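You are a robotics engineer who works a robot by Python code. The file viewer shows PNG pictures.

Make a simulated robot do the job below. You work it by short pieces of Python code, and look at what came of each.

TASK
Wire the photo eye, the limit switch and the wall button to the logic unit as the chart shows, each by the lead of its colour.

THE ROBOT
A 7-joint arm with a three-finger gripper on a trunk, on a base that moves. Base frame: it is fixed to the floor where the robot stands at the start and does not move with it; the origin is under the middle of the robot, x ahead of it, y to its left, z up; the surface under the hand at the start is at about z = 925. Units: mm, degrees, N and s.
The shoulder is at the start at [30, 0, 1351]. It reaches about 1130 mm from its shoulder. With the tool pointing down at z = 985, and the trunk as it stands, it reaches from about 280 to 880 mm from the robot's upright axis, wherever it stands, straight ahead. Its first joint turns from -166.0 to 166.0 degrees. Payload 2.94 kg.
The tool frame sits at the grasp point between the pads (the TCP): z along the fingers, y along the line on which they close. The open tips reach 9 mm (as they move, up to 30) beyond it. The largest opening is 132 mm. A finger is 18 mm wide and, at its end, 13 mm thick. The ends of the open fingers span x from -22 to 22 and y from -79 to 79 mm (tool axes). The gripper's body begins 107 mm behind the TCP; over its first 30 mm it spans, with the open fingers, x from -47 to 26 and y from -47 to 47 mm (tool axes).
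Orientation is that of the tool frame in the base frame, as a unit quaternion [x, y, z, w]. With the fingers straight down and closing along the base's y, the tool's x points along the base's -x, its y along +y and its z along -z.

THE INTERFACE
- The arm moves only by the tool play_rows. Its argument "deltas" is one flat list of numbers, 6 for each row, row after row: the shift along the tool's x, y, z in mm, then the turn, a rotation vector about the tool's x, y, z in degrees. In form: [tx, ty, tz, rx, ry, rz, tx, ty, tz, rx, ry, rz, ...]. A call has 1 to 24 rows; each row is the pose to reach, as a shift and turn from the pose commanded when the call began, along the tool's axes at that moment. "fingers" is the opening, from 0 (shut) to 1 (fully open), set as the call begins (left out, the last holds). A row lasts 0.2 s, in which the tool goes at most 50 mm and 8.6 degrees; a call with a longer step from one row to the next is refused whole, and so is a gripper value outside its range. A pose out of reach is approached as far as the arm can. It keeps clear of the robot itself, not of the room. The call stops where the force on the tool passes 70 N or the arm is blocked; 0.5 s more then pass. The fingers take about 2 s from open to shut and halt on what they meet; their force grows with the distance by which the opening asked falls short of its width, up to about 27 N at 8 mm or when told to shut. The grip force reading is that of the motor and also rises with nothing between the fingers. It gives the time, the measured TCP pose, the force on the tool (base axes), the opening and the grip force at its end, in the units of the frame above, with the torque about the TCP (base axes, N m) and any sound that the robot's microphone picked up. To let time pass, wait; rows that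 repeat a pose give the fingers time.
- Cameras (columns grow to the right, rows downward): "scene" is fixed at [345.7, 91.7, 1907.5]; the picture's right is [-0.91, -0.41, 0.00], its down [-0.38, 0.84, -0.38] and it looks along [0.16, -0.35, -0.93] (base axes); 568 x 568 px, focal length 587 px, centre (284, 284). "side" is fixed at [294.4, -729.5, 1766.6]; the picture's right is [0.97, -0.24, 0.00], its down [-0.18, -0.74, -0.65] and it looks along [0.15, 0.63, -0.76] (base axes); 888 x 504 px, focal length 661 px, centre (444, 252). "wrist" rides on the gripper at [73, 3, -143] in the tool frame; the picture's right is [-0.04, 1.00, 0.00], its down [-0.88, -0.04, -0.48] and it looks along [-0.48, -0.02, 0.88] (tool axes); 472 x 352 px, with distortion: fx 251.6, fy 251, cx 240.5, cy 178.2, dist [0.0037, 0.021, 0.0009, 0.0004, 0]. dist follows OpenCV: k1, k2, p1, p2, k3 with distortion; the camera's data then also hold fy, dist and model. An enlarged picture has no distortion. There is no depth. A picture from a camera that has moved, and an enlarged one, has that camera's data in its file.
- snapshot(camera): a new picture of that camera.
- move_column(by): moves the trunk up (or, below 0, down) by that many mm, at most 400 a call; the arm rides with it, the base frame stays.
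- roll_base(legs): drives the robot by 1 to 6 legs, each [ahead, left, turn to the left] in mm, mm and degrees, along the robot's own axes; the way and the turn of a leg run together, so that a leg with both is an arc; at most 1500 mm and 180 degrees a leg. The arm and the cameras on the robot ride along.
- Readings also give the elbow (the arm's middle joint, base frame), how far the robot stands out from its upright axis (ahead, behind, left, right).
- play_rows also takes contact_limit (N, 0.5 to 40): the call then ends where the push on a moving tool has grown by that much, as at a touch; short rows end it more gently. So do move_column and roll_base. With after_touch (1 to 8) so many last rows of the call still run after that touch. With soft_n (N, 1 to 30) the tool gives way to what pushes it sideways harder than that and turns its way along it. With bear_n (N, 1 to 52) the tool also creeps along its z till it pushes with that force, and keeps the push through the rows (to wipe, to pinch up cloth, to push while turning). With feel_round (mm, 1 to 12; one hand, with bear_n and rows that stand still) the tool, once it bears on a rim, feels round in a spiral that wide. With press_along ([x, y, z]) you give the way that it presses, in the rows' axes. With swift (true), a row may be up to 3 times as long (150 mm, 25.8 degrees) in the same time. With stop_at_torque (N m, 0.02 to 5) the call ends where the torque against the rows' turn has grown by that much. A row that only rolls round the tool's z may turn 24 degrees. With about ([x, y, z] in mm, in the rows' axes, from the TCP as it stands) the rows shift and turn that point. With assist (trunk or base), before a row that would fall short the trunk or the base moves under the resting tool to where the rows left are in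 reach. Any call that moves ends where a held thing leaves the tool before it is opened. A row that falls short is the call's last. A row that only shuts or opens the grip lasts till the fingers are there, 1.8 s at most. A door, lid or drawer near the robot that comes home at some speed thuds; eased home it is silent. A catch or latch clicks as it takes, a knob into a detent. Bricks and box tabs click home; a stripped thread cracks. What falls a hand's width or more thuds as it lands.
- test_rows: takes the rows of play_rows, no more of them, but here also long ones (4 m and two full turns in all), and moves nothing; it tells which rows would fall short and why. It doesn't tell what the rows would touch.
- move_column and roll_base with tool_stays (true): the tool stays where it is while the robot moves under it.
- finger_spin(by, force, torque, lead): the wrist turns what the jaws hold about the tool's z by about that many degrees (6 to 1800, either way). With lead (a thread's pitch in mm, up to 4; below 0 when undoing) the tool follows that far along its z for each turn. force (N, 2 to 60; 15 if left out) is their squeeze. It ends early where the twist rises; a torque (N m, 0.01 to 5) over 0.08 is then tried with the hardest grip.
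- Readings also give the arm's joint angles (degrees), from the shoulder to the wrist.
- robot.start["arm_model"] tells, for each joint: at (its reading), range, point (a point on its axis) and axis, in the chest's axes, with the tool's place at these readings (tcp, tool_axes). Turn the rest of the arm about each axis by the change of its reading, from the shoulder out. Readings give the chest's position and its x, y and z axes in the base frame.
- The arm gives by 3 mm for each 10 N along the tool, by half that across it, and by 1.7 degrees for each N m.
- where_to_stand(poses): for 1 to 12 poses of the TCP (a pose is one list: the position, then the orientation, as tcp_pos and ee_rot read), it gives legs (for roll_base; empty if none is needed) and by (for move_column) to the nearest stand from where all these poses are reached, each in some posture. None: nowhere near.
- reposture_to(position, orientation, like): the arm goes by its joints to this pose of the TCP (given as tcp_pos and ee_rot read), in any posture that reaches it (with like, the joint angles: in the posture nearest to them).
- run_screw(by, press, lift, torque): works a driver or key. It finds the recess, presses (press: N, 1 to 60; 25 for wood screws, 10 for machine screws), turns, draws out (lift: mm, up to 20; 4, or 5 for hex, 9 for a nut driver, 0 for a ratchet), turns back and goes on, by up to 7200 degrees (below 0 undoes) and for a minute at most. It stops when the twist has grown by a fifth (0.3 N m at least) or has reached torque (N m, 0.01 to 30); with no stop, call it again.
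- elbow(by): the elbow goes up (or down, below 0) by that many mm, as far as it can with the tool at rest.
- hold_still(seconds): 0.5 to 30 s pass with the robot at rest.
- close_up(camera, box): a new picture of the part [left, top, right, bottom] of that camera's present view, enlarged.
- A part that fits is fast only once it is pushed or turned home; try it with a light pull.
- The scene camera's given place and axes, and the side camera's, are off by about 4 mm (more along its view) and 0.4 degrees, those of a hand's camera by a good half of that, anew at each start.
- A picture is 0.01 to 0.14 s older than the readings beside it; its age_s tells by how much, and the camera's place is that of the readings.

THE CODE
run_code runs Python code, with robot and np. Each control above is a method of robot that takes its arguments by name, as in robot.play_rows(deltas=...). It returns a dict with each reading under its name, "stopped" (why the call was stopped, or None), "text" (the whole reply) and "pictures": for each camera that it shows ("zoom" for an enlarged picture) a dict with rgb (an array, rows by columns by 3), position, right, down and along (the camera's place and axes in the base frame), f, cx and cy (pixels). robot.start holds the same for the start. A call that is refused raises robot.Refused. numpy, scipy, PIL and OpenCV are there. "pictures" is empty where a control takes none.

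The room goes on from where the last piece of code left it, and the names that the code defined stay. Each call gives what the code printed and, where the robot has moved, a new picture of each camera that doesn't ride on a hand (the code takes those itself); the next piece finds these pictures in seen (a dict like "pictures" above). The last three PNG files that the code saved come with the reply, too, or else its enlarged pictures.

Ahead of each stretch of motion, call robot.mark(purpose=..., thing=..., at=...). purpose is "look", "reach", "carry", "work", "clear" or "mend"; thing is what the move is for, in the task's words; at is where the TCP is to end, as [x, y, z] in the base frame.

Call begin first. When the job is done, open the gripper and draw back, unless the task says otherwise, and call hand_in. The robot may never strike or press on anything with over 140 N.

Request:
begin()

```text
The code runs in /workdir/runs/start0.
time: 0.0
tcp_pos: [300.5, -432.9, 1291.8]
ee_rot: [0.001, 1.0, 0.001, 0.0]
ft_force: [-0.1, -0.4, -0.2]
moment: [-0.01, 0.03, -0.02]
finger_gap: 132.1
finger_force: 0.1
joint angles: [58.2, 5.8, 15.9, 103.3, 0.0, 54.9, -58.2]
elbow: [102.5, -119.2, 1767.1]
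trunk travel left (down, up): [-415.0, 125.0]
robot x, y, heading: [2.0, -1.9, 0.3]
stands out: [362.0, 270.0, 270.0, 521.0]
chest position: [2.2, -2.9, 1350.5]
chest axes: [[1.0, 0.0, -0.0023], [0.0, 1.0, 0.002], [0.0023, -0.002, 1.0]]
at 0 s; pictures: scene, side
```

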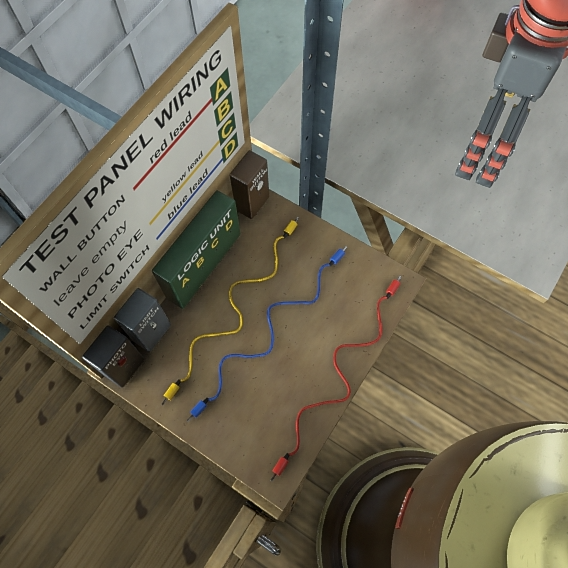

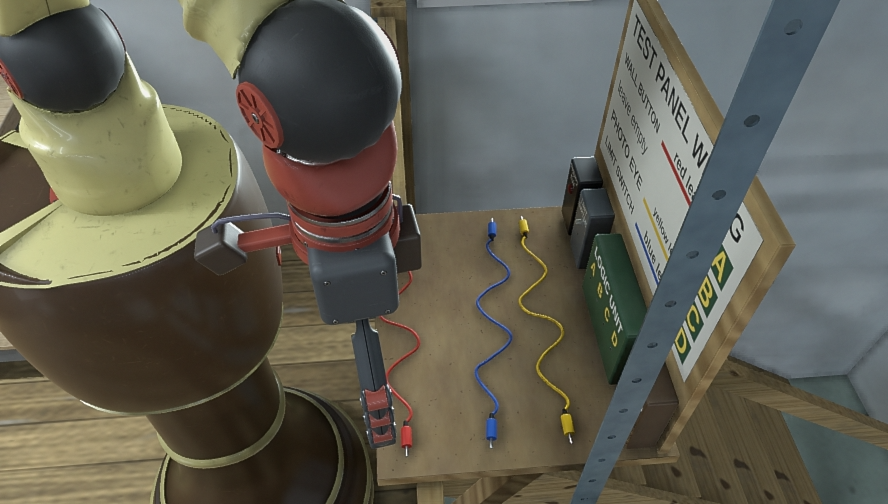

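```python
from PIL import Image
print(robot.start.keys())
print(robot.start['text'])
print(robot.start['arm_model'])
for k,v in robot.start['pictures'].items():
    print(k,{a:(b if a!='rgb' else b.shape) for a,b in v.items()})
r=robot.close_up(camera='scene',box=[0,20,300,320]); Image.fromarray(r['pictures']['zoom']['rgb']).save('a.png')
print(r['text'])
print({a:(b if a!='rgb' else b.shape) for a,b in r['pictures']['zoom'].items()})
r=robot.close_up(camera='scene',box=[60,140,320,400]); Image.fromarray(r['pictures']['zoom']['rgb']).save('b.png')
r=robot.snapshot(camera='wrist'); Image.fromarray(r['pictures']['wrist']['rgb']).save('c.png')
print({a:(b if a!='rgb' else b.shape) for a,b in r['pictures']['wrist'].items()})
```

```text
dict_keys(['stopped', 'text', 'time', 'tcp_pos', 'ee_rot', 'ft_force', 'moment', 'finger_gap', 'finger_force', 'joint angles', 'elbow', 'trunk travel left (down, up)', 'robot x, y, heading', 'stands out', 'chest position', 'chest axes', 'pictures', 'arm_model'])
time: 0.0
tcp_pos: [300.5, -432.9, 1291.8]
ee_rot: [0.001, 1.0, 0.001, 0.0]
ft_force: [-0.1, -0.4, -0.2]
moment: [-0.01, 0.03, -0.02]
finger_gap: 132.1
finger_force: 0.1
joint angles: [58.2, 5.8, 15.9, 103.3, 0.0, 54.9, -58.2]
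elbow: [102.5, -119.2, 1767.1]
trunk travel left (down, up): [-415.0, 125.0]
robot x, y, heading: [2.0, -1.9, 0.3]
stands out: [362.0, 270.0, 270.0, 521.0]
chest position: [2.2, -2.9, 1350.5]
chest axes: [[1.0, 0.0, -0.0023], [0.0, 1.0, 0.002], [0.0023, -0.002, 1.0]]
{'at': [58.18, 5.81, 15.93, 103.27, 0.03, 54.9, -58.21], 'range': [[-164.0, 164.0], [-84.0, 118.0], [-26.0, 95.0], [2.0, 147.0], [-164.0, 164.0], [-115.0, 115.0], [-172.0, 172.0]], 'point': [[27.3, 2.3, -176.9], [26.8, 2.7, 1.1], [38.3, -16.1, 223.6], [101.8, -119.0, 416.3], [171.6, -231.2, 374.9], [293.1, -426.9, 214.5], [293.4, -427.1, 144.5]], 'axis': [[0.0023, -0.002, -1.0], [0.8497, 0.5272, 0.0009], [0.8497, 0.5272, 0.0009], [0.8497, 0.5272, 0.0009], [0.4331, -0.6971, -0.5714], [0.8499, 0.5269, 0.0014], [0.0035, -0.0029, -1.0]], 'slides': [False, False, False, False, False, False, False], 'tcp': [294.1, -427.7, -53.5], 'tool_axes': [[-1.0, -0.0001, -0.0035], [0.0, 1.0, -0.0029], [0.0035, -0.0029, -1.0]]}
scene {'position': array([ 345.7,   91.7, 1907.5]), 'right': array([-0.9109, -0.4126,  0.    ]), 'down': array([-0.3818,  0.843 , -0.3789]), 'along': array([ 0.1563, -0.3452, -0.9254]), 'f': 586.7, 'cx': 284.0, 'cy': 284.0, 'age_s': 0.05, 'rgb': (568, 568, 3)}
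wrist {'position': array([ 227. , -428.1, 1436.8]), 'right': array([0.0429, 0.9991, 0.0018]), 'down': array([ 0.8795, -0.0386,  0.4742]), 'along': array([ 0.4739, -0.0187, -0.8804]), 'f': 251.6, 'cx': 240.5, 'cy': 178.2, 'fy': 251.0, 'dist': array([0.0037, 0.021 , 0.0009, 0.0004, 0.    ]), 'model': 'radial', 'age_s': 0.046, 'rgb': (352, 472, 3)}
side {'position': array([ 294.4, -729.5, 1766.6]), 'right': array([ 0.9718, -0.236 ,  0.    ]), 'down': array([-0.1798, -0.7407, -0.6474]), 'along': array([ 0.1527,  0.6291, -0.7622]), 'f': 661.1, 'cx': 444.0, 'cy': 252.0, 'age_s': 0.053, 'rgb': (504, 888, 3)}
1.89 times; it has an f, cx and cy of its own
{'position': array([ 345.7,   91.7, 1907.5]), 'right': array([-0.9109, -0.4126,  0.    ]), 'down': array([-0.3818,  0.843 , -0.3789]), 'along': array([ 0.1563, -0.3452, -0.9254]), 'f': 1110.8, 'cx': 537.7, 'cy': 499.8, 'age_s': 0.05, 'rgb': (568, 568, 3)}
{'position': array([ 227. , -428.1, 1436.8]), 'right': array([0.0429, 0.9991, 0.0018]), 'down': array([ 0.8795, -0.0386,  0.4742]), 'along': array([ 0.4739, -0.0187, -0.8804]), 'f': 251.6, 'cx': 240.5, 'cy': 178.2, 'fy': 251.0, 'dist': array([0.0037, 0.021 , 0.0009, 0.0004, 0.    ]), 'model': 'radial', 'age_s': 0.046, 'rgb': (352, 472, 3)}
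at 0 s; pictures: a.png, b.png, c.png
```

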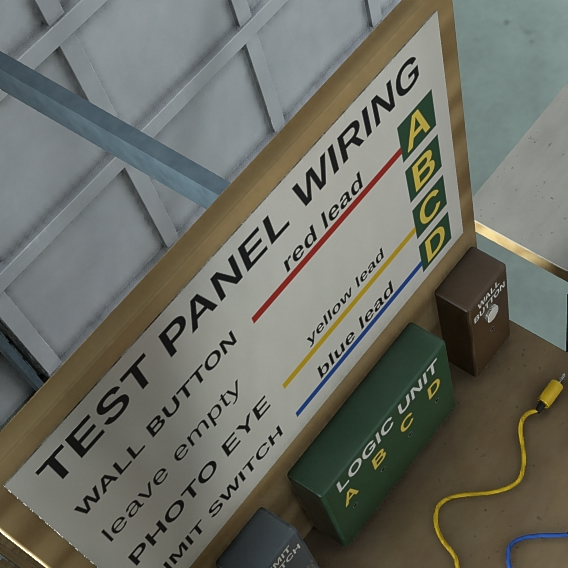

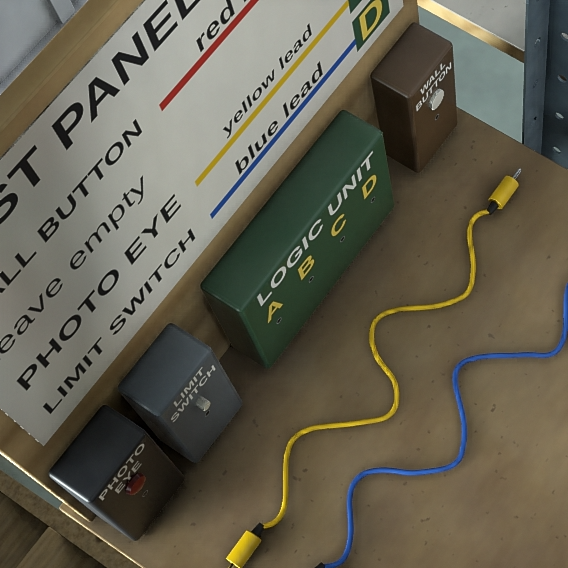

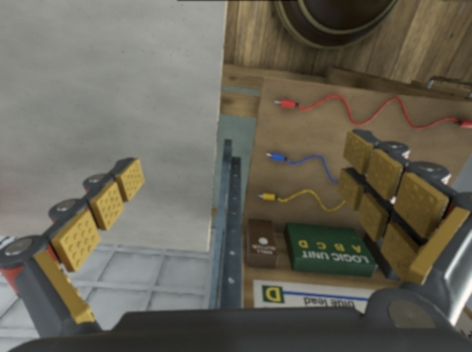

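```python
Z={}
def zoom(cam,box,name,save=None):
    r=robot.close_up(camera=cam,box=box); p=r['pictures']['zoom']; Z[name]=p
    Image.fromarray(p['rgb']).save((save or name)+'.png'); return p
zoom('scene',[150,200,260,310],'s_logic')
zoom('scene',[75,285,185,395],'s_left')
zoom('scene',[215,145,315,245],'s_wall')
```

```text
at 0 s; pictures: s_logic.png, s_left.png, s_wall.png
```

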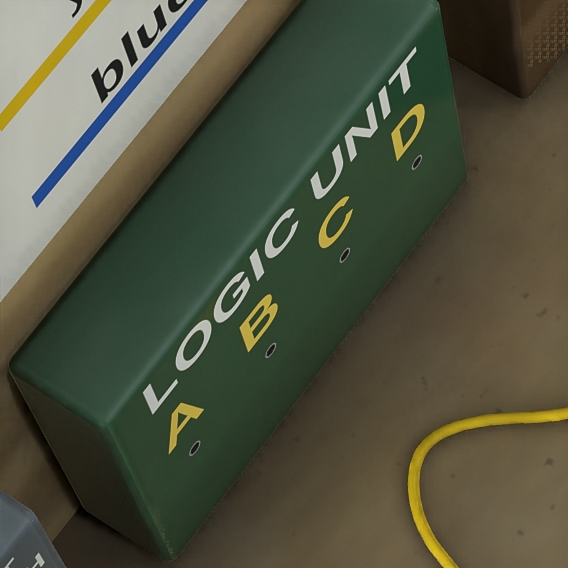

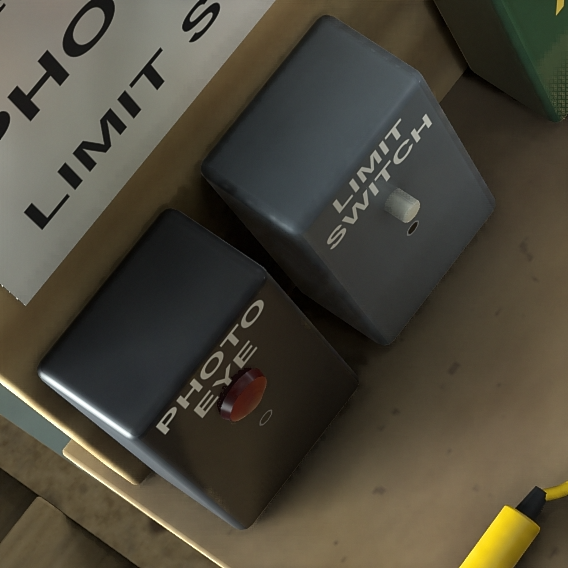

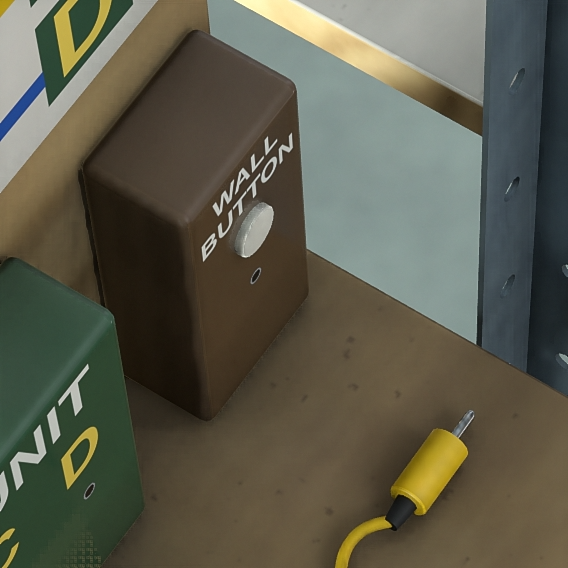

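```python
zoom('side',[470,140,700,270],'d_left')
zoom('side',[500,220,800,390],'d_logic')
zoom('side',[460,355,700,491],'d_wall')
```

```text
at 0 s; pictures: d_left.png, d_logic.png, d_wall.png
```

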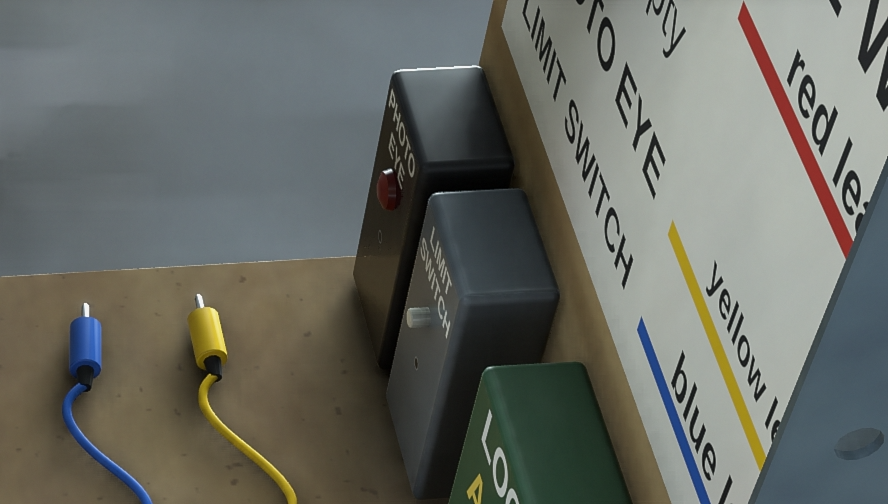

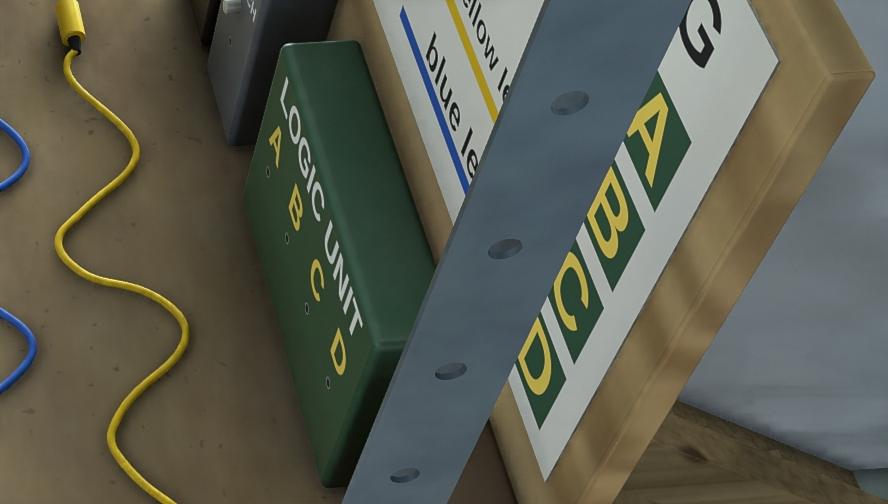

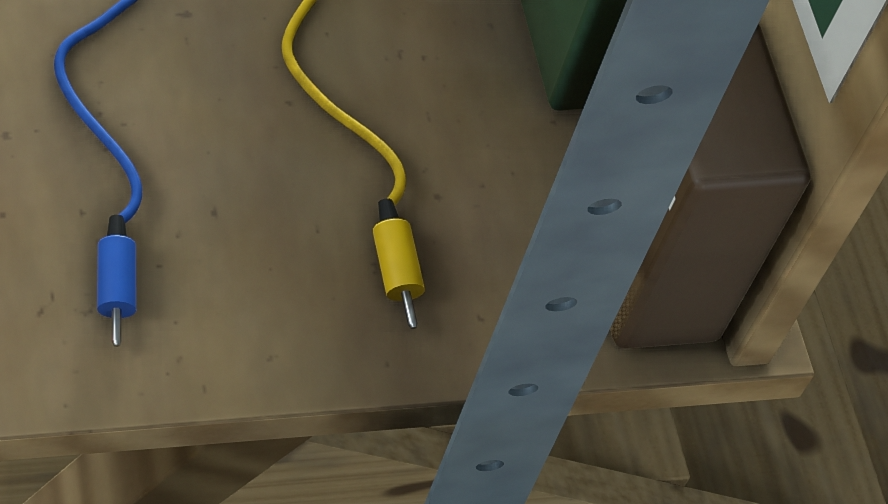

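```python
import cv2
from scipy.spatial.transform import Rotation as R
np.set_printoptions(precision=2,suppress=True,linewidth=150)
def ray(p,u,v):
    if 'dist' in p and p.get('dist') is not None:
        K=np.array([[p['f'],0,p['cx']],[0,p.get('fy',p['f']),p['cy']],[0,0,1]])
        x,y=cv2.undistortPoints(np.array([[[u,v]]],float),K,np.array(p['dist'])).ravel()
    else:
        x=(u-p['cx'])/p['f']; y=(v-p['cy'])/p.get('fy',p['f'])
    d=p['along']+x*p['right']+y*p['down']
    return np.array(p['position'],float), d/np.linalg.norm(d)
def proj(p,X):
    d=np.array(X,float)-p['position']; z=d@p['along']
    x=d@p['right']/z; y=d@p['down']/z
    if 'dist' in p and p.get('dist') is not None:
        k1,k2,p1,p2,k3=p['dist']; r2=x*x+y*y; s=1+k1*r2+k2*r2**2+k3*r2**3
        x,y=x*s+2*p1*x*y+p2*(r2+2*x*x), y*s+p1*(r2+2*y*y)+2*p2*x*y
    return np.stack([p['cx']+p['f']*x,p['cy']+p.get('fy',p['f'])*y],-1)
def tri(*obs):
    A=np.zeros((3,3));b=np.zeros(3);rs=[]
    for p,u,v in obs:
        o,d=ray(p,u,v);M=np.eye(3)-np.outer(d,d);A+=M;b+=M@o;rs.append((o,M))
    X=np.linalg.solve(A,b)
    return X,[round(float(np.linalg.norm(M@(X-o))),2) for o,M in rs]
def onz(p,u,v,z):
    o,d=ray(p,u,v); return o+d*(z-o[2])/d[2]
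OBS={
'A':[('s_logic',195,448),('d_logic',268,172)],
'B':[('s_logic',270.5,350.5),('d_logic',287,238.5)],
'C':[('s_logic',345,255),('d_logic',307,308.5)],
'D':[('s_logic',417.5,162),('d_logic',328,382.5)],
'LS':[('s_left',412.5,228),('d_left',416,363)],
'PE':[('s_left',265.5,417),('d_left',380.5,236.5)],
}
for k,o in OBS.items():
    print(k,*tri(*[(Z[n],u,v) for n,u,v in o]))
print('ytip',*tri((Z['s_wall'],472,411),(Z['d_wall'],413,327)))
zoom('scene',[145,355,240,450],'s_pl_left')
zoom('scene',[315,225,410,320],'s_pl_right')
zoom('scene',[235,420,330,515],'s_red_left')
```

```text
A [ 652.42 -182.6   979.66] [2.5, 2.5]
B [ 645.84 -224.18  979.77] [2.47, 2.47]
C [ 638.98 -265.88  980.4 ] [2.51, 2.51]
D [ 632.08 -307.46  981.09] [2.53, 2.53]
LS [666.64 -93.09 979.03] [2.4, 2.4]
PE [678.61 -19.74 978.43] [2.5, 2.5]
ytip [ 544.29 -405.97  934.73] [2.58, 2.58]
at 0 s; pictures: s_pl_left.png, s_pl_right.png, s_red_left.png
```

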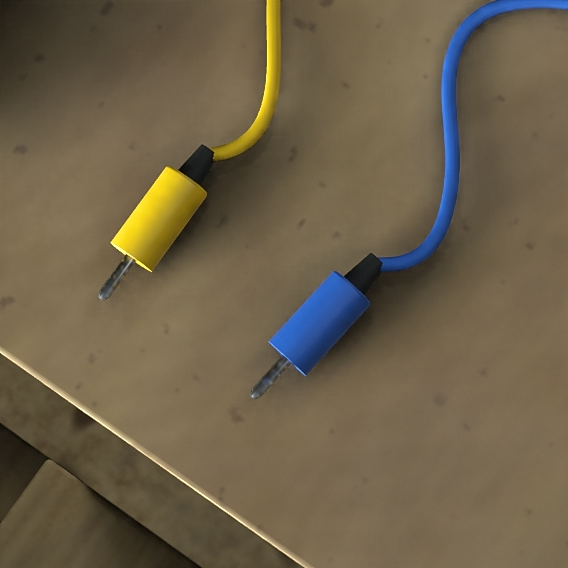

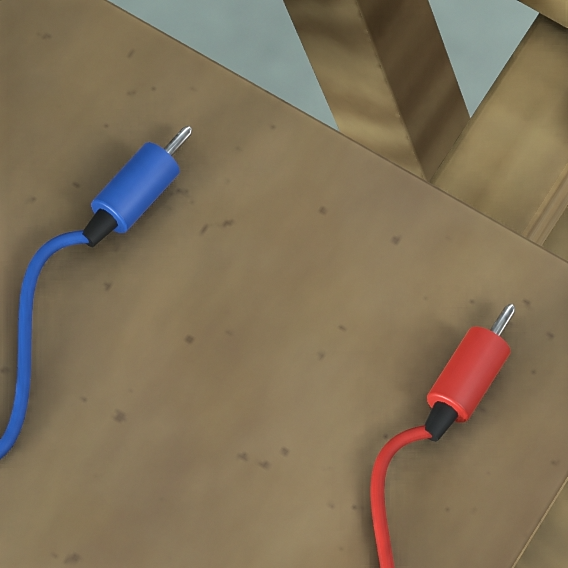

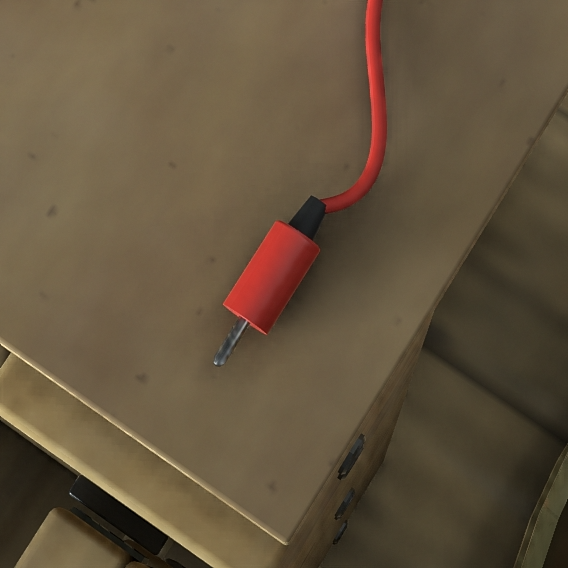

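```python
zoom('side',[435,195,583,279],'d_pl_left')
zoom('side',[455,390,603,474],'d_pl_right')
zoom('side',[335,400,483,484],'d_red_right')
```

```text
at 0 s; pictures: d_pl_left.png, d_pl_right.png, d_red_right.png
```

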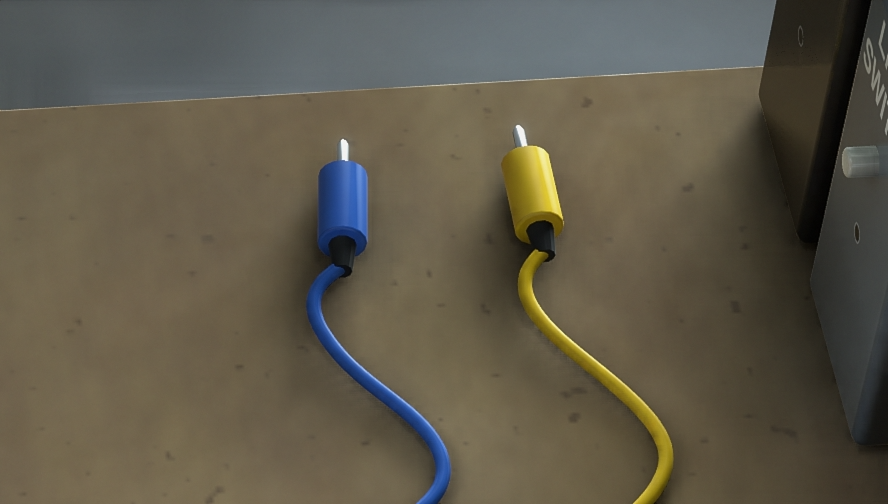

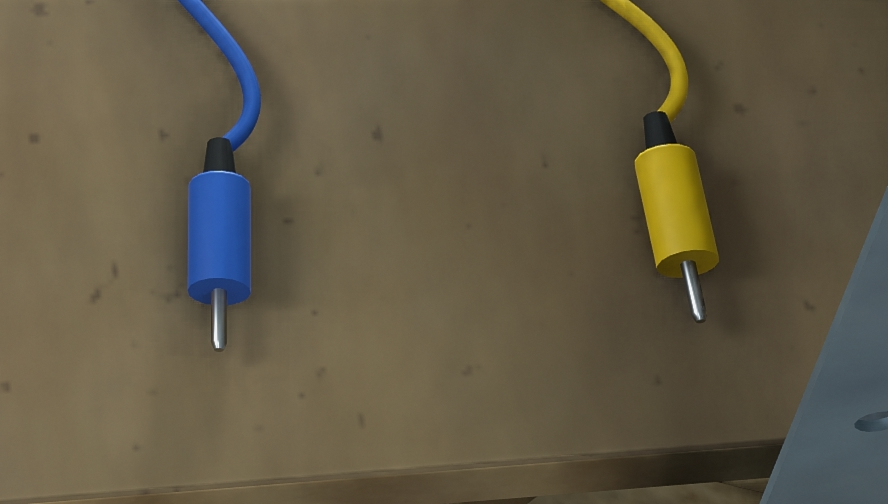

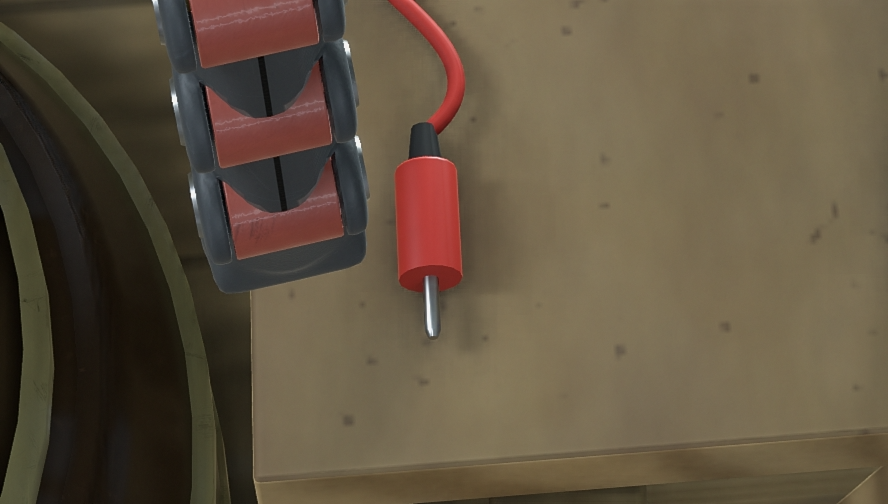

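```python
P=robot.start['pictures']
OBS.update({
'yL_tip':[('s_pl_left',101.5,299),('d_pl_left',518,126)],
'yL_boot':[('s_pl_left',207,149),('d_pl_left',544,254)],
'bL_tip':[('s_pl_left',252.5,397.5),('d_pl_left',344,139.5)],
'bL_boot':[('s_pl_left',376,258),('d_pl_left',342,270)],
'bR_tip':[('s_pl_right',189.5,128),('d_pl_right',219.5,350)],
'bR_boot':[('s_pl_right',89,240),('d_pl_right',219,143)],
'yR_tip':[('s_wall',472,411),('d_pl_right',700.5,321)],
'yR_boot':[('s_wall',392,526),('d_pl_right',655,117)],
'rR_tip':[('s_pl_right',513,305.5),('d_red_right',433,337)],
'rR_boot':[('s_pl_right',431,435),('d_red_right',423,128)],
})
T={}
for k,o in OBS.items():
    T[k],e=tri(*[(Z[n],u,v) for n,u,v in o]); print(k,T[k],e)
for k in ['yL','bL','bR','yR','rR']:
    d=T[k+'_tip']-T[k+'_boot']; print(k,np.linalg.norm(d),np.degrees(np.arctan2(d[1],d[0])))
for n,pts in [('s_red_left',[(216,366),(245,319),(298,235),(319,201),(223,304),(267,334)]),('s_pl_left',[(101.5,299),(131,256),(186,181),(207,149),(111,242),(151,271)])]:
    q=[onz(Z[n],u,v,933) for u,v in pts]; print(n,np.array(q)); print([np.linalg.norm(q[i]-q[i+1]) for i in (0,1,2,4)])
d=T['A']-T['D'];print(np.degrees(np.arctan2(d[1],d[0])));d=T['PE']-T['D'];print(np.degrees(np.arctan2(d[1],d[0])))
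print('WB',onz(Z['s_wall'],256,275.5,981.5))
print('bench corners',onz(Z['s_red_left'],287,543,925),onz(Z['d_red_right'],254,480,925),onz(Z['d_wall'],812,375,925))
print('box top',tri((Z['s_logic'],108,425),(Z['d_logic'],281,46)), tri((Z['s_left'],135,440),(Z['d_left'],393,72)))
print('board top right', tri((P['scene'],237,3),(P['side'],780,246)))
zoom('scene',[230,0,430,280],'s_post')
zoom('scene',[430,0,568,200],'s_hand')
zoom('side',[170,170,560,470],'d_hand')
```

```text
A [ 652.42 -182.6   979.66] [2.5, 2.5]
B [ 645.84 -224.18  979.77] [2.47, 2.47]
C [ 638.98 -265.88  980.4 ] [2.51, 2.51]
D [ 632.08 -307.46  981.09] [2.53, 2.53]
LS [666.64 -93.09 979.03] [2.4, 2.4]
PE [678.61 -19.74 978.43] [2.5, 2.5]
yL_tip [608.7    8.07 930.8 ] [3.05, 3.05]
yL_boot [601.16 -41.12 931.11] [2.29, 2.29]
bL_tip [557.97  14.67 931.06] [3.22, 3.22]
bL_boot [543.94 -33.38 931.09] [2.56, 2.56]
bR_tip [ 438.86 -387.49  934.43] [3.07, 3.07]
bR_boot [ 452.59 -339.95  934.3 ] [3.15, 3.15]
yR_tip [ 544.41 -406.17  934.36] [2.62, 2.62]
yR_boot [ 551.65 -357.01  933.47] [3.08, 3.08]
rR_tip [ 328.13 -372.01  935.33] [3.45, 3.45]
rR_boot [ 335.88 -323.    934.51] [3.4, 3.4]
yL 49.75921337468141 81.27980587943226
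bL 50.05579943505434 73.72756584432311
bR 49.48619399581584 -106.10043454406326
yR 49.69512250667856 -98.38190201919589
rR 49.62467646491151 -98.98285843717717
s_red_left [[390.09  42.84 933.  ]
 [388.06  28.93 933.  ]
 [384.1    3.59 933.  ]
 [382.58  -6.74 933.  ]
 [394.97  27.88 933.  ]
 [381.17  29.97 933.  ]]
[np.float64(14.06311330541466), np.float64(25.646833056771367), np.float64(10.442600476909217), np.float64(13.952817626893848)]
s_pl_left [[604.98   8.67 933.  ]
 [603.28  -5.19 933.  ]
 [599.37 -30.07 933.  ]
 [598.31 -40.52 933.  ]
 [610.24  -6.32 933.  ]
 [596.22  -3.81 933.  ]]
[np.float64(13.956708163895911), np.float64(25.188240603442495), np.float64(10.507725011720067), np.float64(14.242850113145122)]
80.74862821976777
80.81409964661675
WB [ 615.22 -397.91  981.5 ]
bench corners [355.1   74.66 925.  ] [ 288.16 -390.08  925.  ] [ 682.11 -452.92  925.  ]
box top (array([ 657.3 , -157.99, 1048.23]), [1.96, 1.96]) (array([ 685.38,    9.91, 1045.85]), [2.2, 2.2])
board top right (array([ 653.58, -444.59, 1349.34]), [1.19, 1.19])
at 0 s; pictures: s_post.png, s_hand.png, d_hand.png
```

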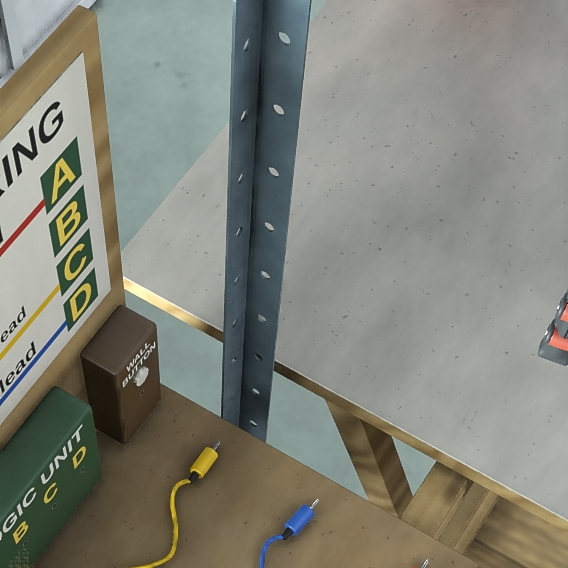

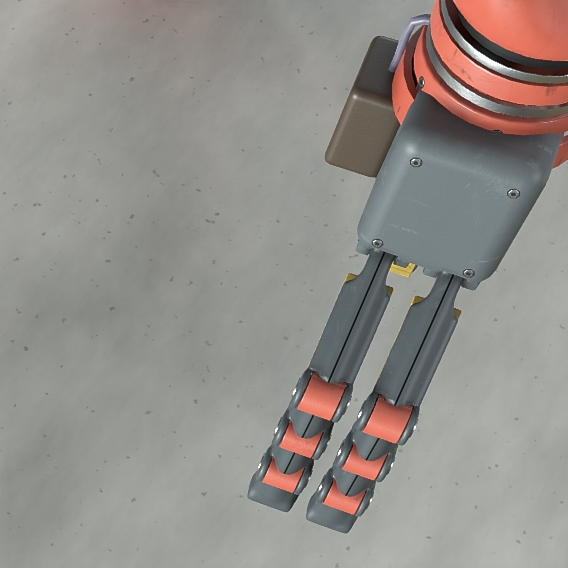

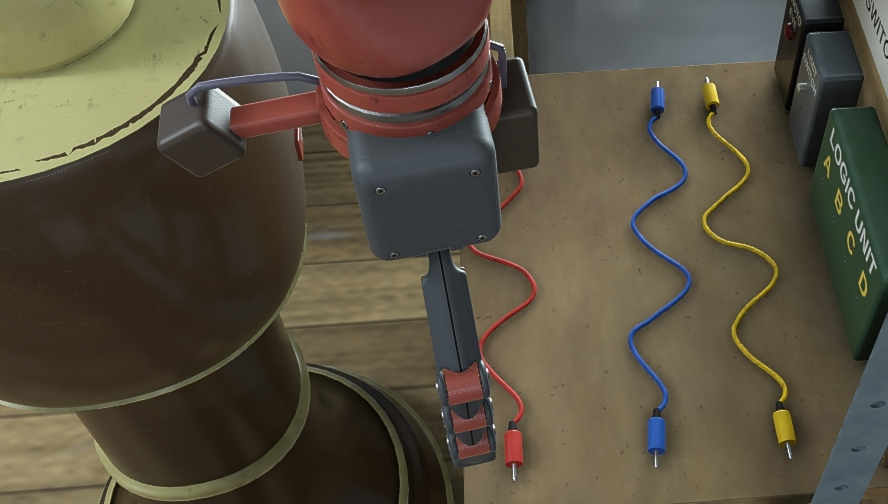

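```python
zoom('scene',[440,105,535,200],'s_fing')
zoom('wrist',[320,115,440,205],'w_f2')
zoom('wrist',[60,145,180,235],'w_f1')
for n in ['w_f2','w_f1']: print({a:(b if a!='rgb' else b.shape) for a,b in Z[n].items()})
```

```text
{'position': array([ 227. , -428.1, 1436.8]), 'right': array([0.04, 1.  , 0.  ]), 'down': array([ 0.88, -0.04,  0.47]), 'along': array([ 0.47, -0.02, -0.88]), 'f': 979.7, 'cx': -302.8, 'cy': 246.4, 'age_s': 0.046, 'rgb': (351, 472, 3)}
{'position': array([ 227. , -428.1, 1436.8]), 'right': array([0.04, 1.  , 0.  ]), 'down': array([ 0.88, -0.04,  0.47]), 'along': array([ 0.47, -0.02, -0.88]), 'f': 978.8, 'cx': 702.2, 'cy': 129.5, 'age_s': 0.046, 'rgb': (351, 472, 3)}
at 0 s; pictures: s_fing.png, w_f2.png, w_f1.png
```

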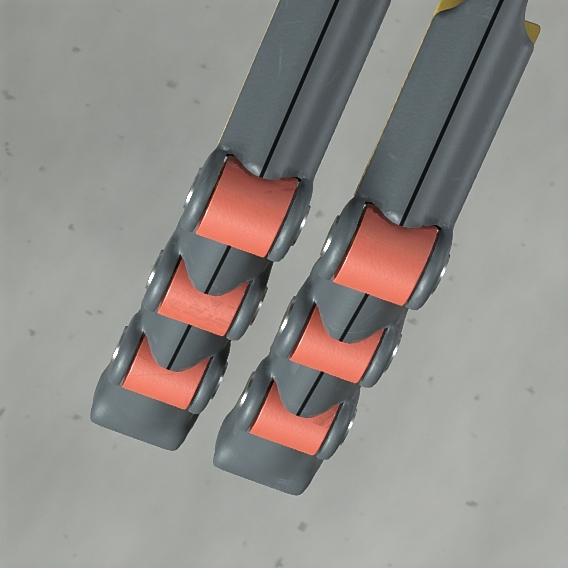

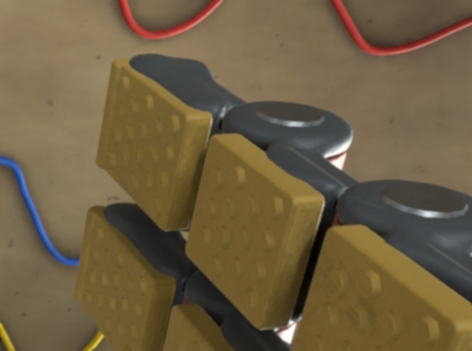

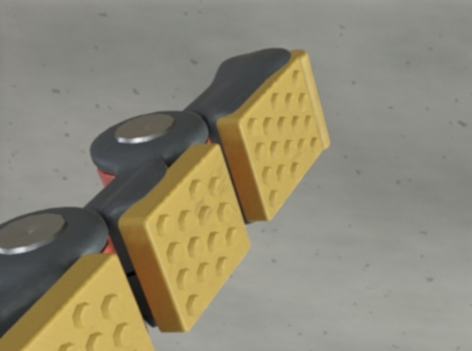

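```python
S=robot.start
def pose(r): return np.array(r['tcp_pos'],float),R.from_quat(r['ee_rot'])
def toolcam(p,r):
    t,Rr=pose(r); q=dict(p); Ri=Rr.inv()
    q['position']=Ri.apply(p['position']-t)
    for a in('right','down','along'): q[a]=Ri.apply(p[a])
    return q
def onplane(p,u,v,n,c):
    o,d=ray(p,u,v); n=np.array(n,float); return o+d*(c-o@n)/(d@n)
c2=toolcam(Z['w_f2'],S); c1=toolcam(Z['w_f1'],S); print(c1['position'],c1['right'],c1['down'],c1['along'])
for uv in [(112,62),(96,162),(195,118),(166,229),(215,138),(190,252),(305,200),(268,327),(89,209),(76,294)]: print('two',uv,onplane(c2,*uv,[0,1,0],66))
for uv in [(304,53),(330,146),(236,121),(267,220),(217,145),(250,248),(143,220),(185,330)]: print('one',uv,onplane(c1,*uv,[0,1,0],-66))
# post: vertical edges seen by the two fixed cameras
def vline(p,a,b):
    o,d1=ray(p,*a);_,d2=ray(p,*b); return o[:2],d1[:2]/np.linalg.norm(d1[:2]),d2[:2]/np.linalg.norm(d2[:2])
for a,b in [((234,0),(222,415)),((264,0),(240,425)),((311,0),(266,438))]: print('scene',vline(Z['s_post'],a,b))
for a,b in [((773,0),(572,503)),((840,0),(600,503))]: print('side',vline(P['side'],a,b))
for a,b in [((224,140),(210,305)),((241,158),(242,305))]: print('wrist',vline(P['wrist'],a,b))
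def isect(l1,l2):
    d1=(l1[1]+l1[2])/2;d2=(l2[1]+l2[2])/2
    s=np.linalg.solve(np.c_[d1,-d2],l2[0]-l1[0]); return l1[0]+s[0]*d1
for a,b in [((234,0),(222,415)),((264,0),(240,425)),((311,0),(266,438))]:
    print([isect(vline(Z['s_post'],a,b),vline(P['side'],c,d)) for c,d in [((773,0),(572,503)),((840,0),(600,503))]])
```

```text
[  73.51    4.94 -144.99] [-0.04  1.    0.  ] [-0.88 -0.04 -0.47] [-0.47 -0.02  0.88]
two (112, 62) [25.04 66.   -0.68]
two (96, 162) [ 8.62 66.   -0.87]
two (195, 118) [ 26.51  66.   -28.22]
two (166, 229) [  9.97  66.   -26.81]
two (215, 138) [ 26.07  66.   -33.86]
two (190, 252) [ 10.35  66.   -34.01]
two (305, 200) [ 27.1   66.   -53.42]
two (268, 327) [ 11.31  66.   -53.19]
two (89, 209) [ 0.4  66.   -1.16]
two (76, 294) [-15.55  66.    -1.6 ]
one (304, 53) [  8.37 -66.     8.79]
one (330, 146) [-10.4  -66.     9.69]
one (236, 121) [  9.49 -66.   -18.27]
one (267, 220) [ -8.06 -66.   -17.95]
one (217, 145) [  9.15 -66.   -24.86]
one (250, 248) [ -8.55 -66.   -24.75]
one (143, 220) [  9.95 -66.   -45.04]
one (185, 330) [ -7.36 -66.   -44.86]
scene (array([345.7,  91.7]), array([ 0.37, -0.93]), array([ 0.36, -0.93]))
scene (array([345.7,  91.7]), array([ 0.34, -0.94]), array([ 0.34, -0.94]))
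scene (array([345.7,  91.7]), array([ 0.3 , -0.95]), array([ 0.29, -0.96]))
side (array([ 294.4, -729.5]), array([0.66, 0.75]), array([0.67, 0.74]))
side (array([ 294.4, -729.5]), array([0.72, 0.69]), array([0.73, 0.68]))
wrist (array([ 227. , -428.1]), array([ 0.97, -0.23]), array([ 0.99, -0.17]))
wrist (array([ 227. , -428.1]), array([ 1.  , -0.03]), array([ 1.  , -0.04]))
[array([ 555.45, -437.79]), array([ 568.44, -470.58])]
[array([ 542.18, -452.61]), array([ 553.69, -484.51])]
[array([ 521.16, -476.1 ]), array([ 530.52, -506.4 ])]
at 0 s; pictures: none, as the robot has not moved
```

```python
from scipy.spatial.transform import Slerp
R0=R.from_quat([0,1,0,0])
def ori(yaw,roll=0,pitch=0):
    # yaw: heading of the tool's -x; roll>0 leans the hand to the left of it; pitch>0 leans the hand back
    return R.from_euler('z',yaw,degrees=True)*R.from_euler('x',-roll,degrees=True)*R.from_euler('y',-pitch,degrees=True)*R0
last=S; LOG=[]
def show(r):
    t,Rr=pose(r); fx=-Rr.apply([1,0,0])
    print('t',r['time'],'tcp',t,'yaw %.2f'%np.degrees(np.arctan2(fx[1],fx[0])),'z',np.round(Rr.apply([0,0,1]),4).tolist(),'F',r['ft_force'],'M',r['moment'],'gap',r['finger_gap'],r['finger_force'],'stopped',r['stopped'])
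def rows_of(poses,start=None):
    t0,Rs=start or pose(last); out=[]
    for p,q in poses:
        out+=list(Rs.inv().apply(np.array(p)-t0))+list((Rs.inv()*q).as_rotvec(degrees=True))
    return [float(x) for x in out]
def path(wps,v=38,w=7.0,blend=25,start=None,minrows=2):
    # rounded polyline through the waypoints, eased at both ends
    t0,Rs=start or pose(last)
    ps=[t0]+[np.array(p,float) for p,_ in wps]; qs=[Rs]+[q for _,q in wps]
    L=[max(np.linalg.norm(ps[i+1]-ps[i]),np.degrees((qs[i].inv()*qs[i+1]).magnitude())*v/w,1e-3) for i in range(len(ps)-1)]
    s=np.r_[0,np.cumsum(L)]; sl=Slerp(s,R.concatenate(qs)); ps=np.array(ps)
    def at(x):
        b=min(blend,x,s[-1]-x); xs=np.clip(x+np.linspace(-b,b,11),0,s[-1])
        return np.array([np.interp(xs,s,ps[:,k]).mean() for k in range(3)]), sl(xs).mean()
    n=max(minrows,int(np.ceil(s[-1]/v))+2)
    sp=np.minimum(1,np.minimum(np.arange(1,n+1),np.arange(n,0,-1))/3.0)
    return [at(min(x,s[-1])) for x in np.cumsum(sp)/sp.sum()*s[-1]]
def play(poses,start=None,**kw):
    global last
    r=robot.play_rows(deltas=rows_of(poses,start),**kw); last=r; LOG.append(r); show(r)
    extra=[l for l in r['text'].split('\n') if not any(l.startswith(k) for k in('time','tcp_pos','ee_rot','ft_force','moment','finger_','elbow','trunk','robot x','stands','chest'))]
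    print(extra); return r
V={}
def wsnap(name):
    r=robot.snapshot(camera='wrist'); p=r['pictures']['wrist']; Z[name]=p; V[name]=last
    Image.fromarray(p['rgb']).resize((944,704),Image.BICUBIC).save(name+'.png'); return p
def wzoom(name,box):
    V[name]=last; return zoom('wrist',box,name)
tgt=[601.5,-28.3,1010]
ps=path([([570,-70,1090],ori(72)),(tgt,ori(81.3))],v=40,w=7.5,blend=50)
print(len(ps)); print(robot.test_rows(deltas=rows_of(ps))['text'])
for p,q in [([601,-28,956],ori(81)),([385,6,956],ori(81)),([333,-336,956],ori(-99)),([549,-370,956],ori(-98)),([592,-385,1000],ori(-9,25))]:
    print(robot.test_rows(deltas=rows_of([(p,q)]))['text'])
```

```text
17
every row is in reach
every row is in reach
every row is in reach
every row is in reach
every row is in reach
every row is in reach
at 0 s; pictures: scene, side
```

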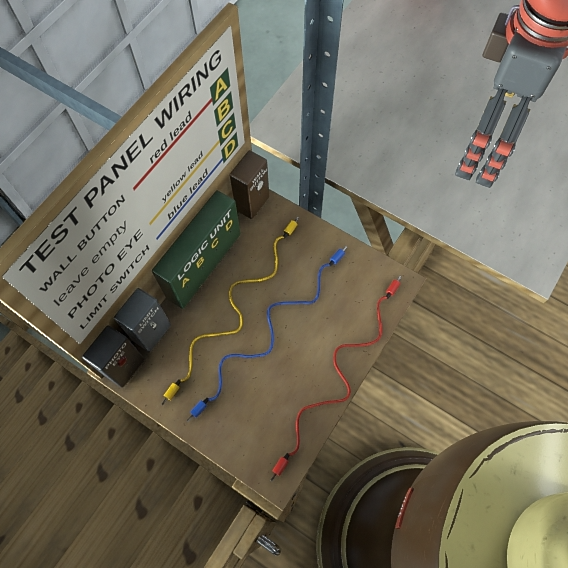

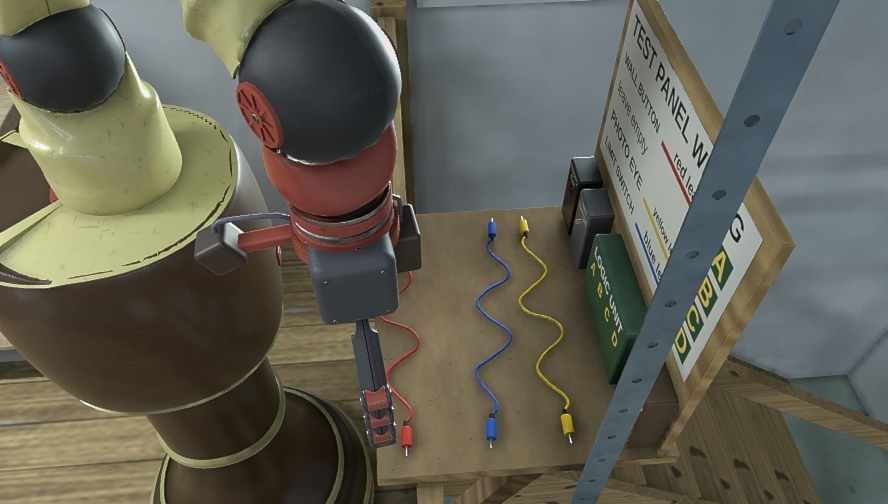

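```python
def quiet(cam,box,name):
    r=robot.close_up(camera=cam,box=[int(b) for b in box]); Z[name]=r['pictures']['zoom']; V[name]=last; return Z[name]
for i,x in enumerate(range(70,420,85)):
    for j,y in enumerate(range(140,470,85)):
        quiet('scene',[x,y,x+100,y+100],f'ts_{i}_{j}')
for i,x in enumerate([370,500]):
    for j,y in enumerate(range(150,420,65)):
        quiet('side',[x,y,x+148,y+84],f'td_{i}_{j}')
quiet('wrist',[230,80,390,200],'w0a');quiet('wrist',[230,180,390,300],'w0b')
robot.mark(purpose='reach',thing='yellow lead, left plug',at=[601.5,-28.3,957])
r=play(ps,fingers=0.25)
wsnap('w1'); wzoom('w1z',[160,100,320,220])
```

```text
t 4.6 tcp [ 600.   -28.1 1011.4] yaw 81.40 z [0.0013, -0.0015, -1.0] F [0.3, -0.2, 0.5] M [0.02, -0.01, 0.0] gap 33.5 0.0 stopped None
['joint angles: [2.8, 30.5, 28.3, 91.9, -0.2, 28.9, -84.1]', "joints allow a turn about the tool's z of: [250.0, -80.0]"]
at 5 s; pictures: scene, side, w1.png, w1z.png
```

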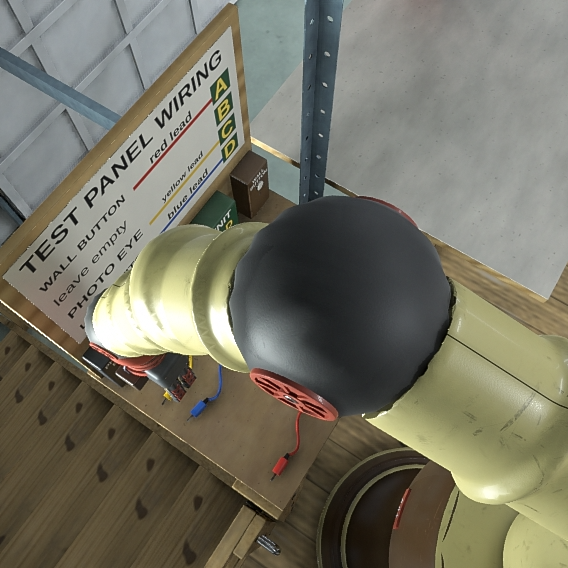

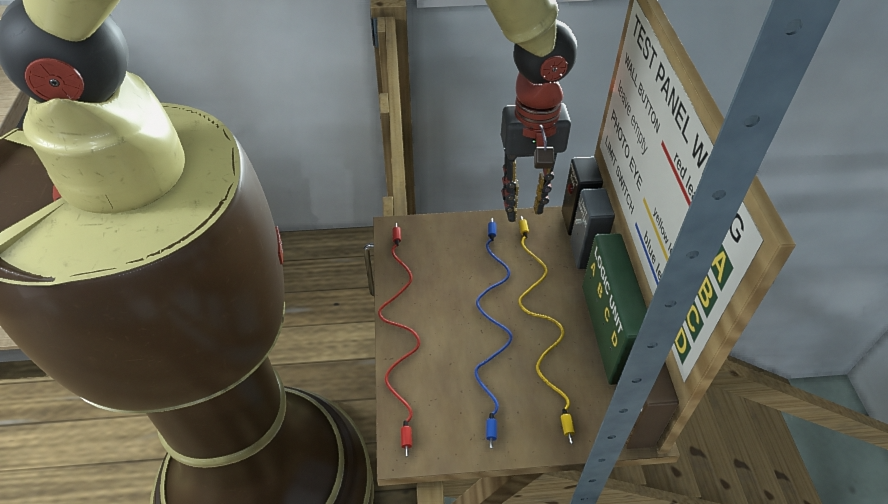

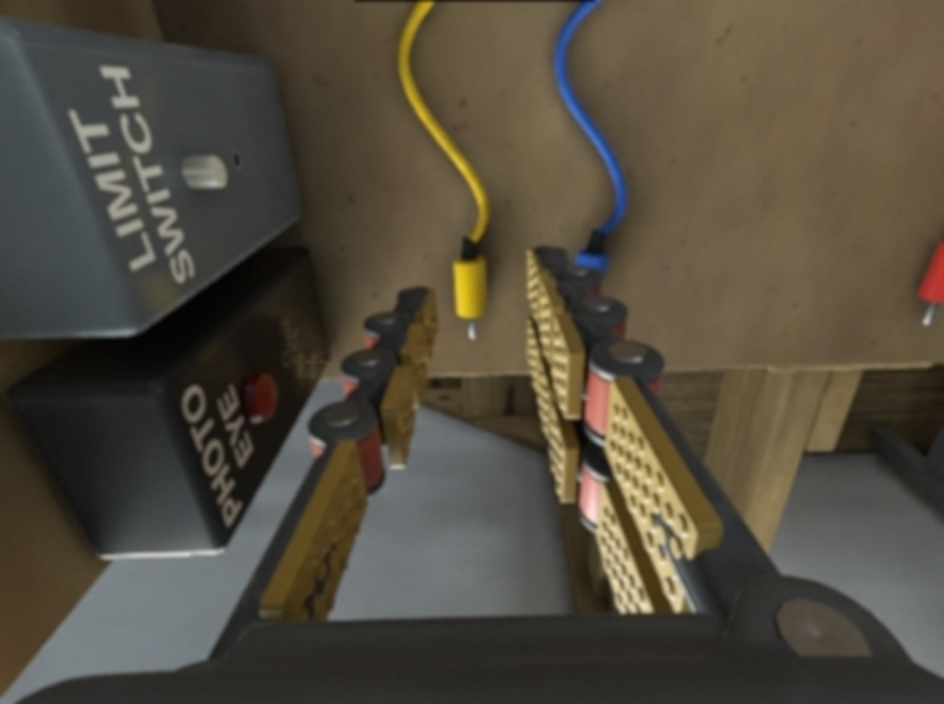

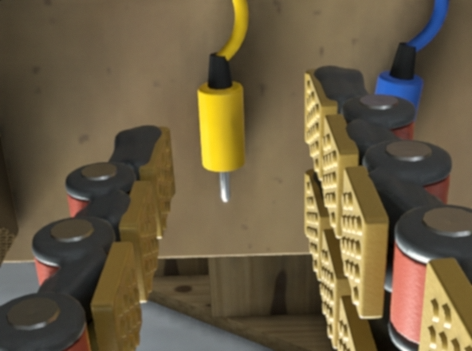

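```python
np.set_printoptions(precision=4)
c=toolcam(Z['w1'],last); print(c['position'],c['right'],c['down'],c['along'])
c=toolcam(P['wrist'],S); print(c['position'],c['right'],c['down'],c['along'])
np.set_printoptions(precision=2)
print(last['text'])
def big(name,k=2,out=None):
    im=Image.fromarray(Z[name]['rgb']); im.resize((im.width*k,im.height*k),Image.BICUBIC).save((out or name)+'.png')
quiet('wrist',[185,105,305,195],'w1a'); big('w1a')
quiet('side',[455,160,603,244],'d1'); big('d1',1)
quiet('scene',[130,340,225,435],'s1'); big('s1',1)
```

```text
[  71.7369    3.4252 -144.0119] [-0.0433  0.9991 -0.0019] [-0.8785 -0.0389 -0.4763] [-0.4758 -0.019   0.8793]
[  73.5097    4.943  -144.9903] [-0.0409  0.9992  0.0002] [-0.8796 -0.0359 -0.4743] [-0.4739 -0.0195  0.8804]
time: 4.6
tcp_pos: [600.0, -28.1, 1011.4]
ee_rot: [-0.652, 0.758, -0.001, 0.0]
ft_force: [0.3, -0.2, 0.5]
moment: [0.02, -0.01, 0.0]
finger_gap: 33.5
finger_force: 0.0
joint angles: [2.8, 30.5, 28.3, 91.9, -0.2, 28.9, -84.1]
elbow: [356.1, -16.9, 1624.0]
joints allow a turn about the tool's z of: [250.0, -80.0]
trunk travel left (down, up): [-415.0, 125.0]
robot x, y, heading: [2.0, -1.9, 0.3]
stands out: [654.0, 270.0, 274.0, 270.0]
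chest position: [8.5, 0.8, 1349.2]
chest axes: [[1.0, 0.0, -0.0053], [0.0, 1.0, -0.0006], [0.0053, 0.0006, 1.0]]
at 5 s; pictures: w1a.png, d1.png, s1.png
```

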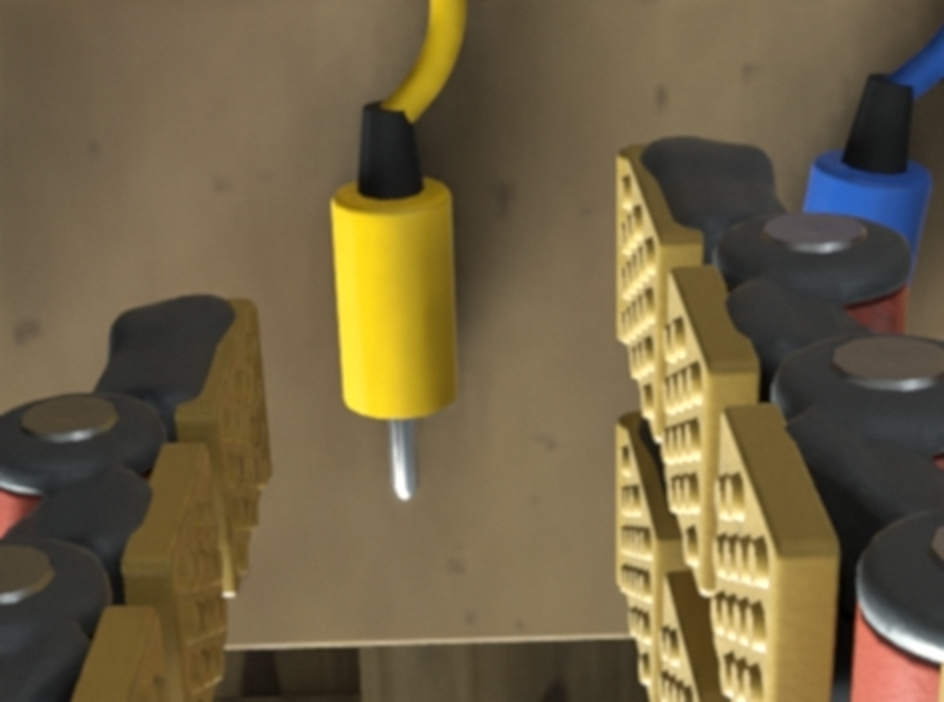

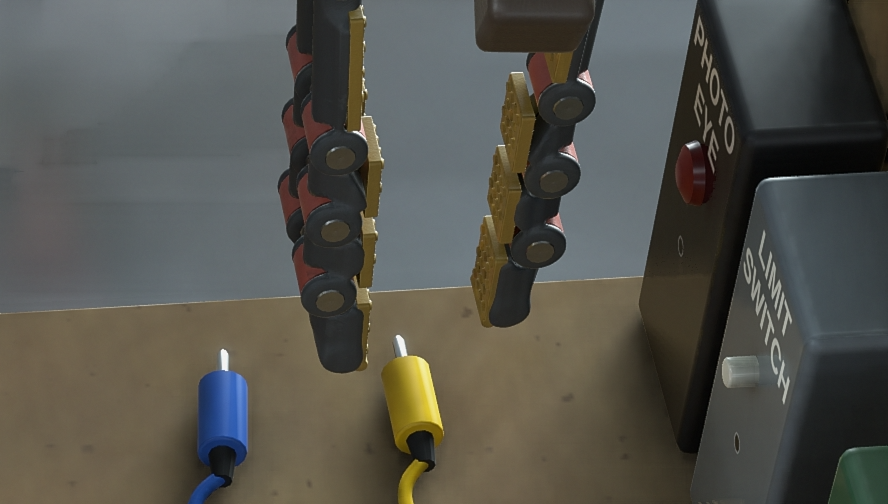

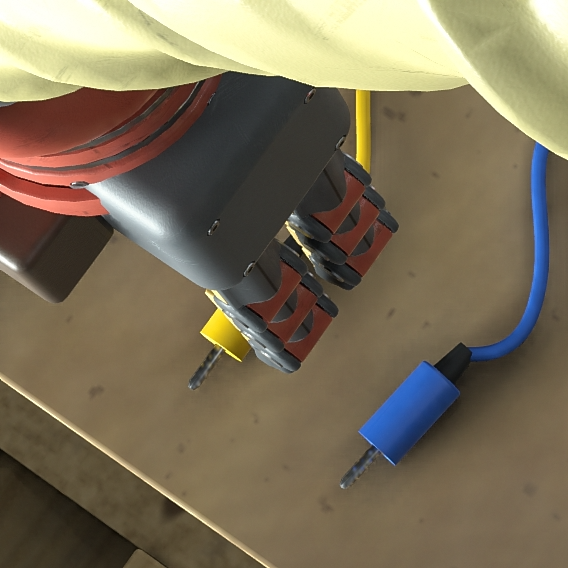

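```python
for i in range(2):
    r=robot.snapshot(camera='wrist'); print(r['text'],list(r.keys()),r['pictures']['wrist']['position'])
print(Z['w1']['position'],Z['w1a']['position'], last['pictures'].keys())
if 'wrist' in last['pictures']: print(last['pictures']['wrist']['position'])
quiet('wrist',[70,45,190,135],'w1b'); big('w1b')
quiet('wrist',[85,135,205,225],'w1c'); big('w1c')
quiet('wrist',[352,90,472,180],'w1d'); big('w1d')
```

```text
taken ['stopped', 'text', 'taken', 'pictures'] [ 585.7  -98.3 1155.5]
taken ['stopped', 'text', 'taken', 'pictures'] [ 585.7  -98.3 1155.5]
[ 585.7  -98.3 1155.5] [ 585.7  -98.3 1155.5] dict_keys([])
at 5 s; pictures: w1b.png, w1c.png, w1d.png
```

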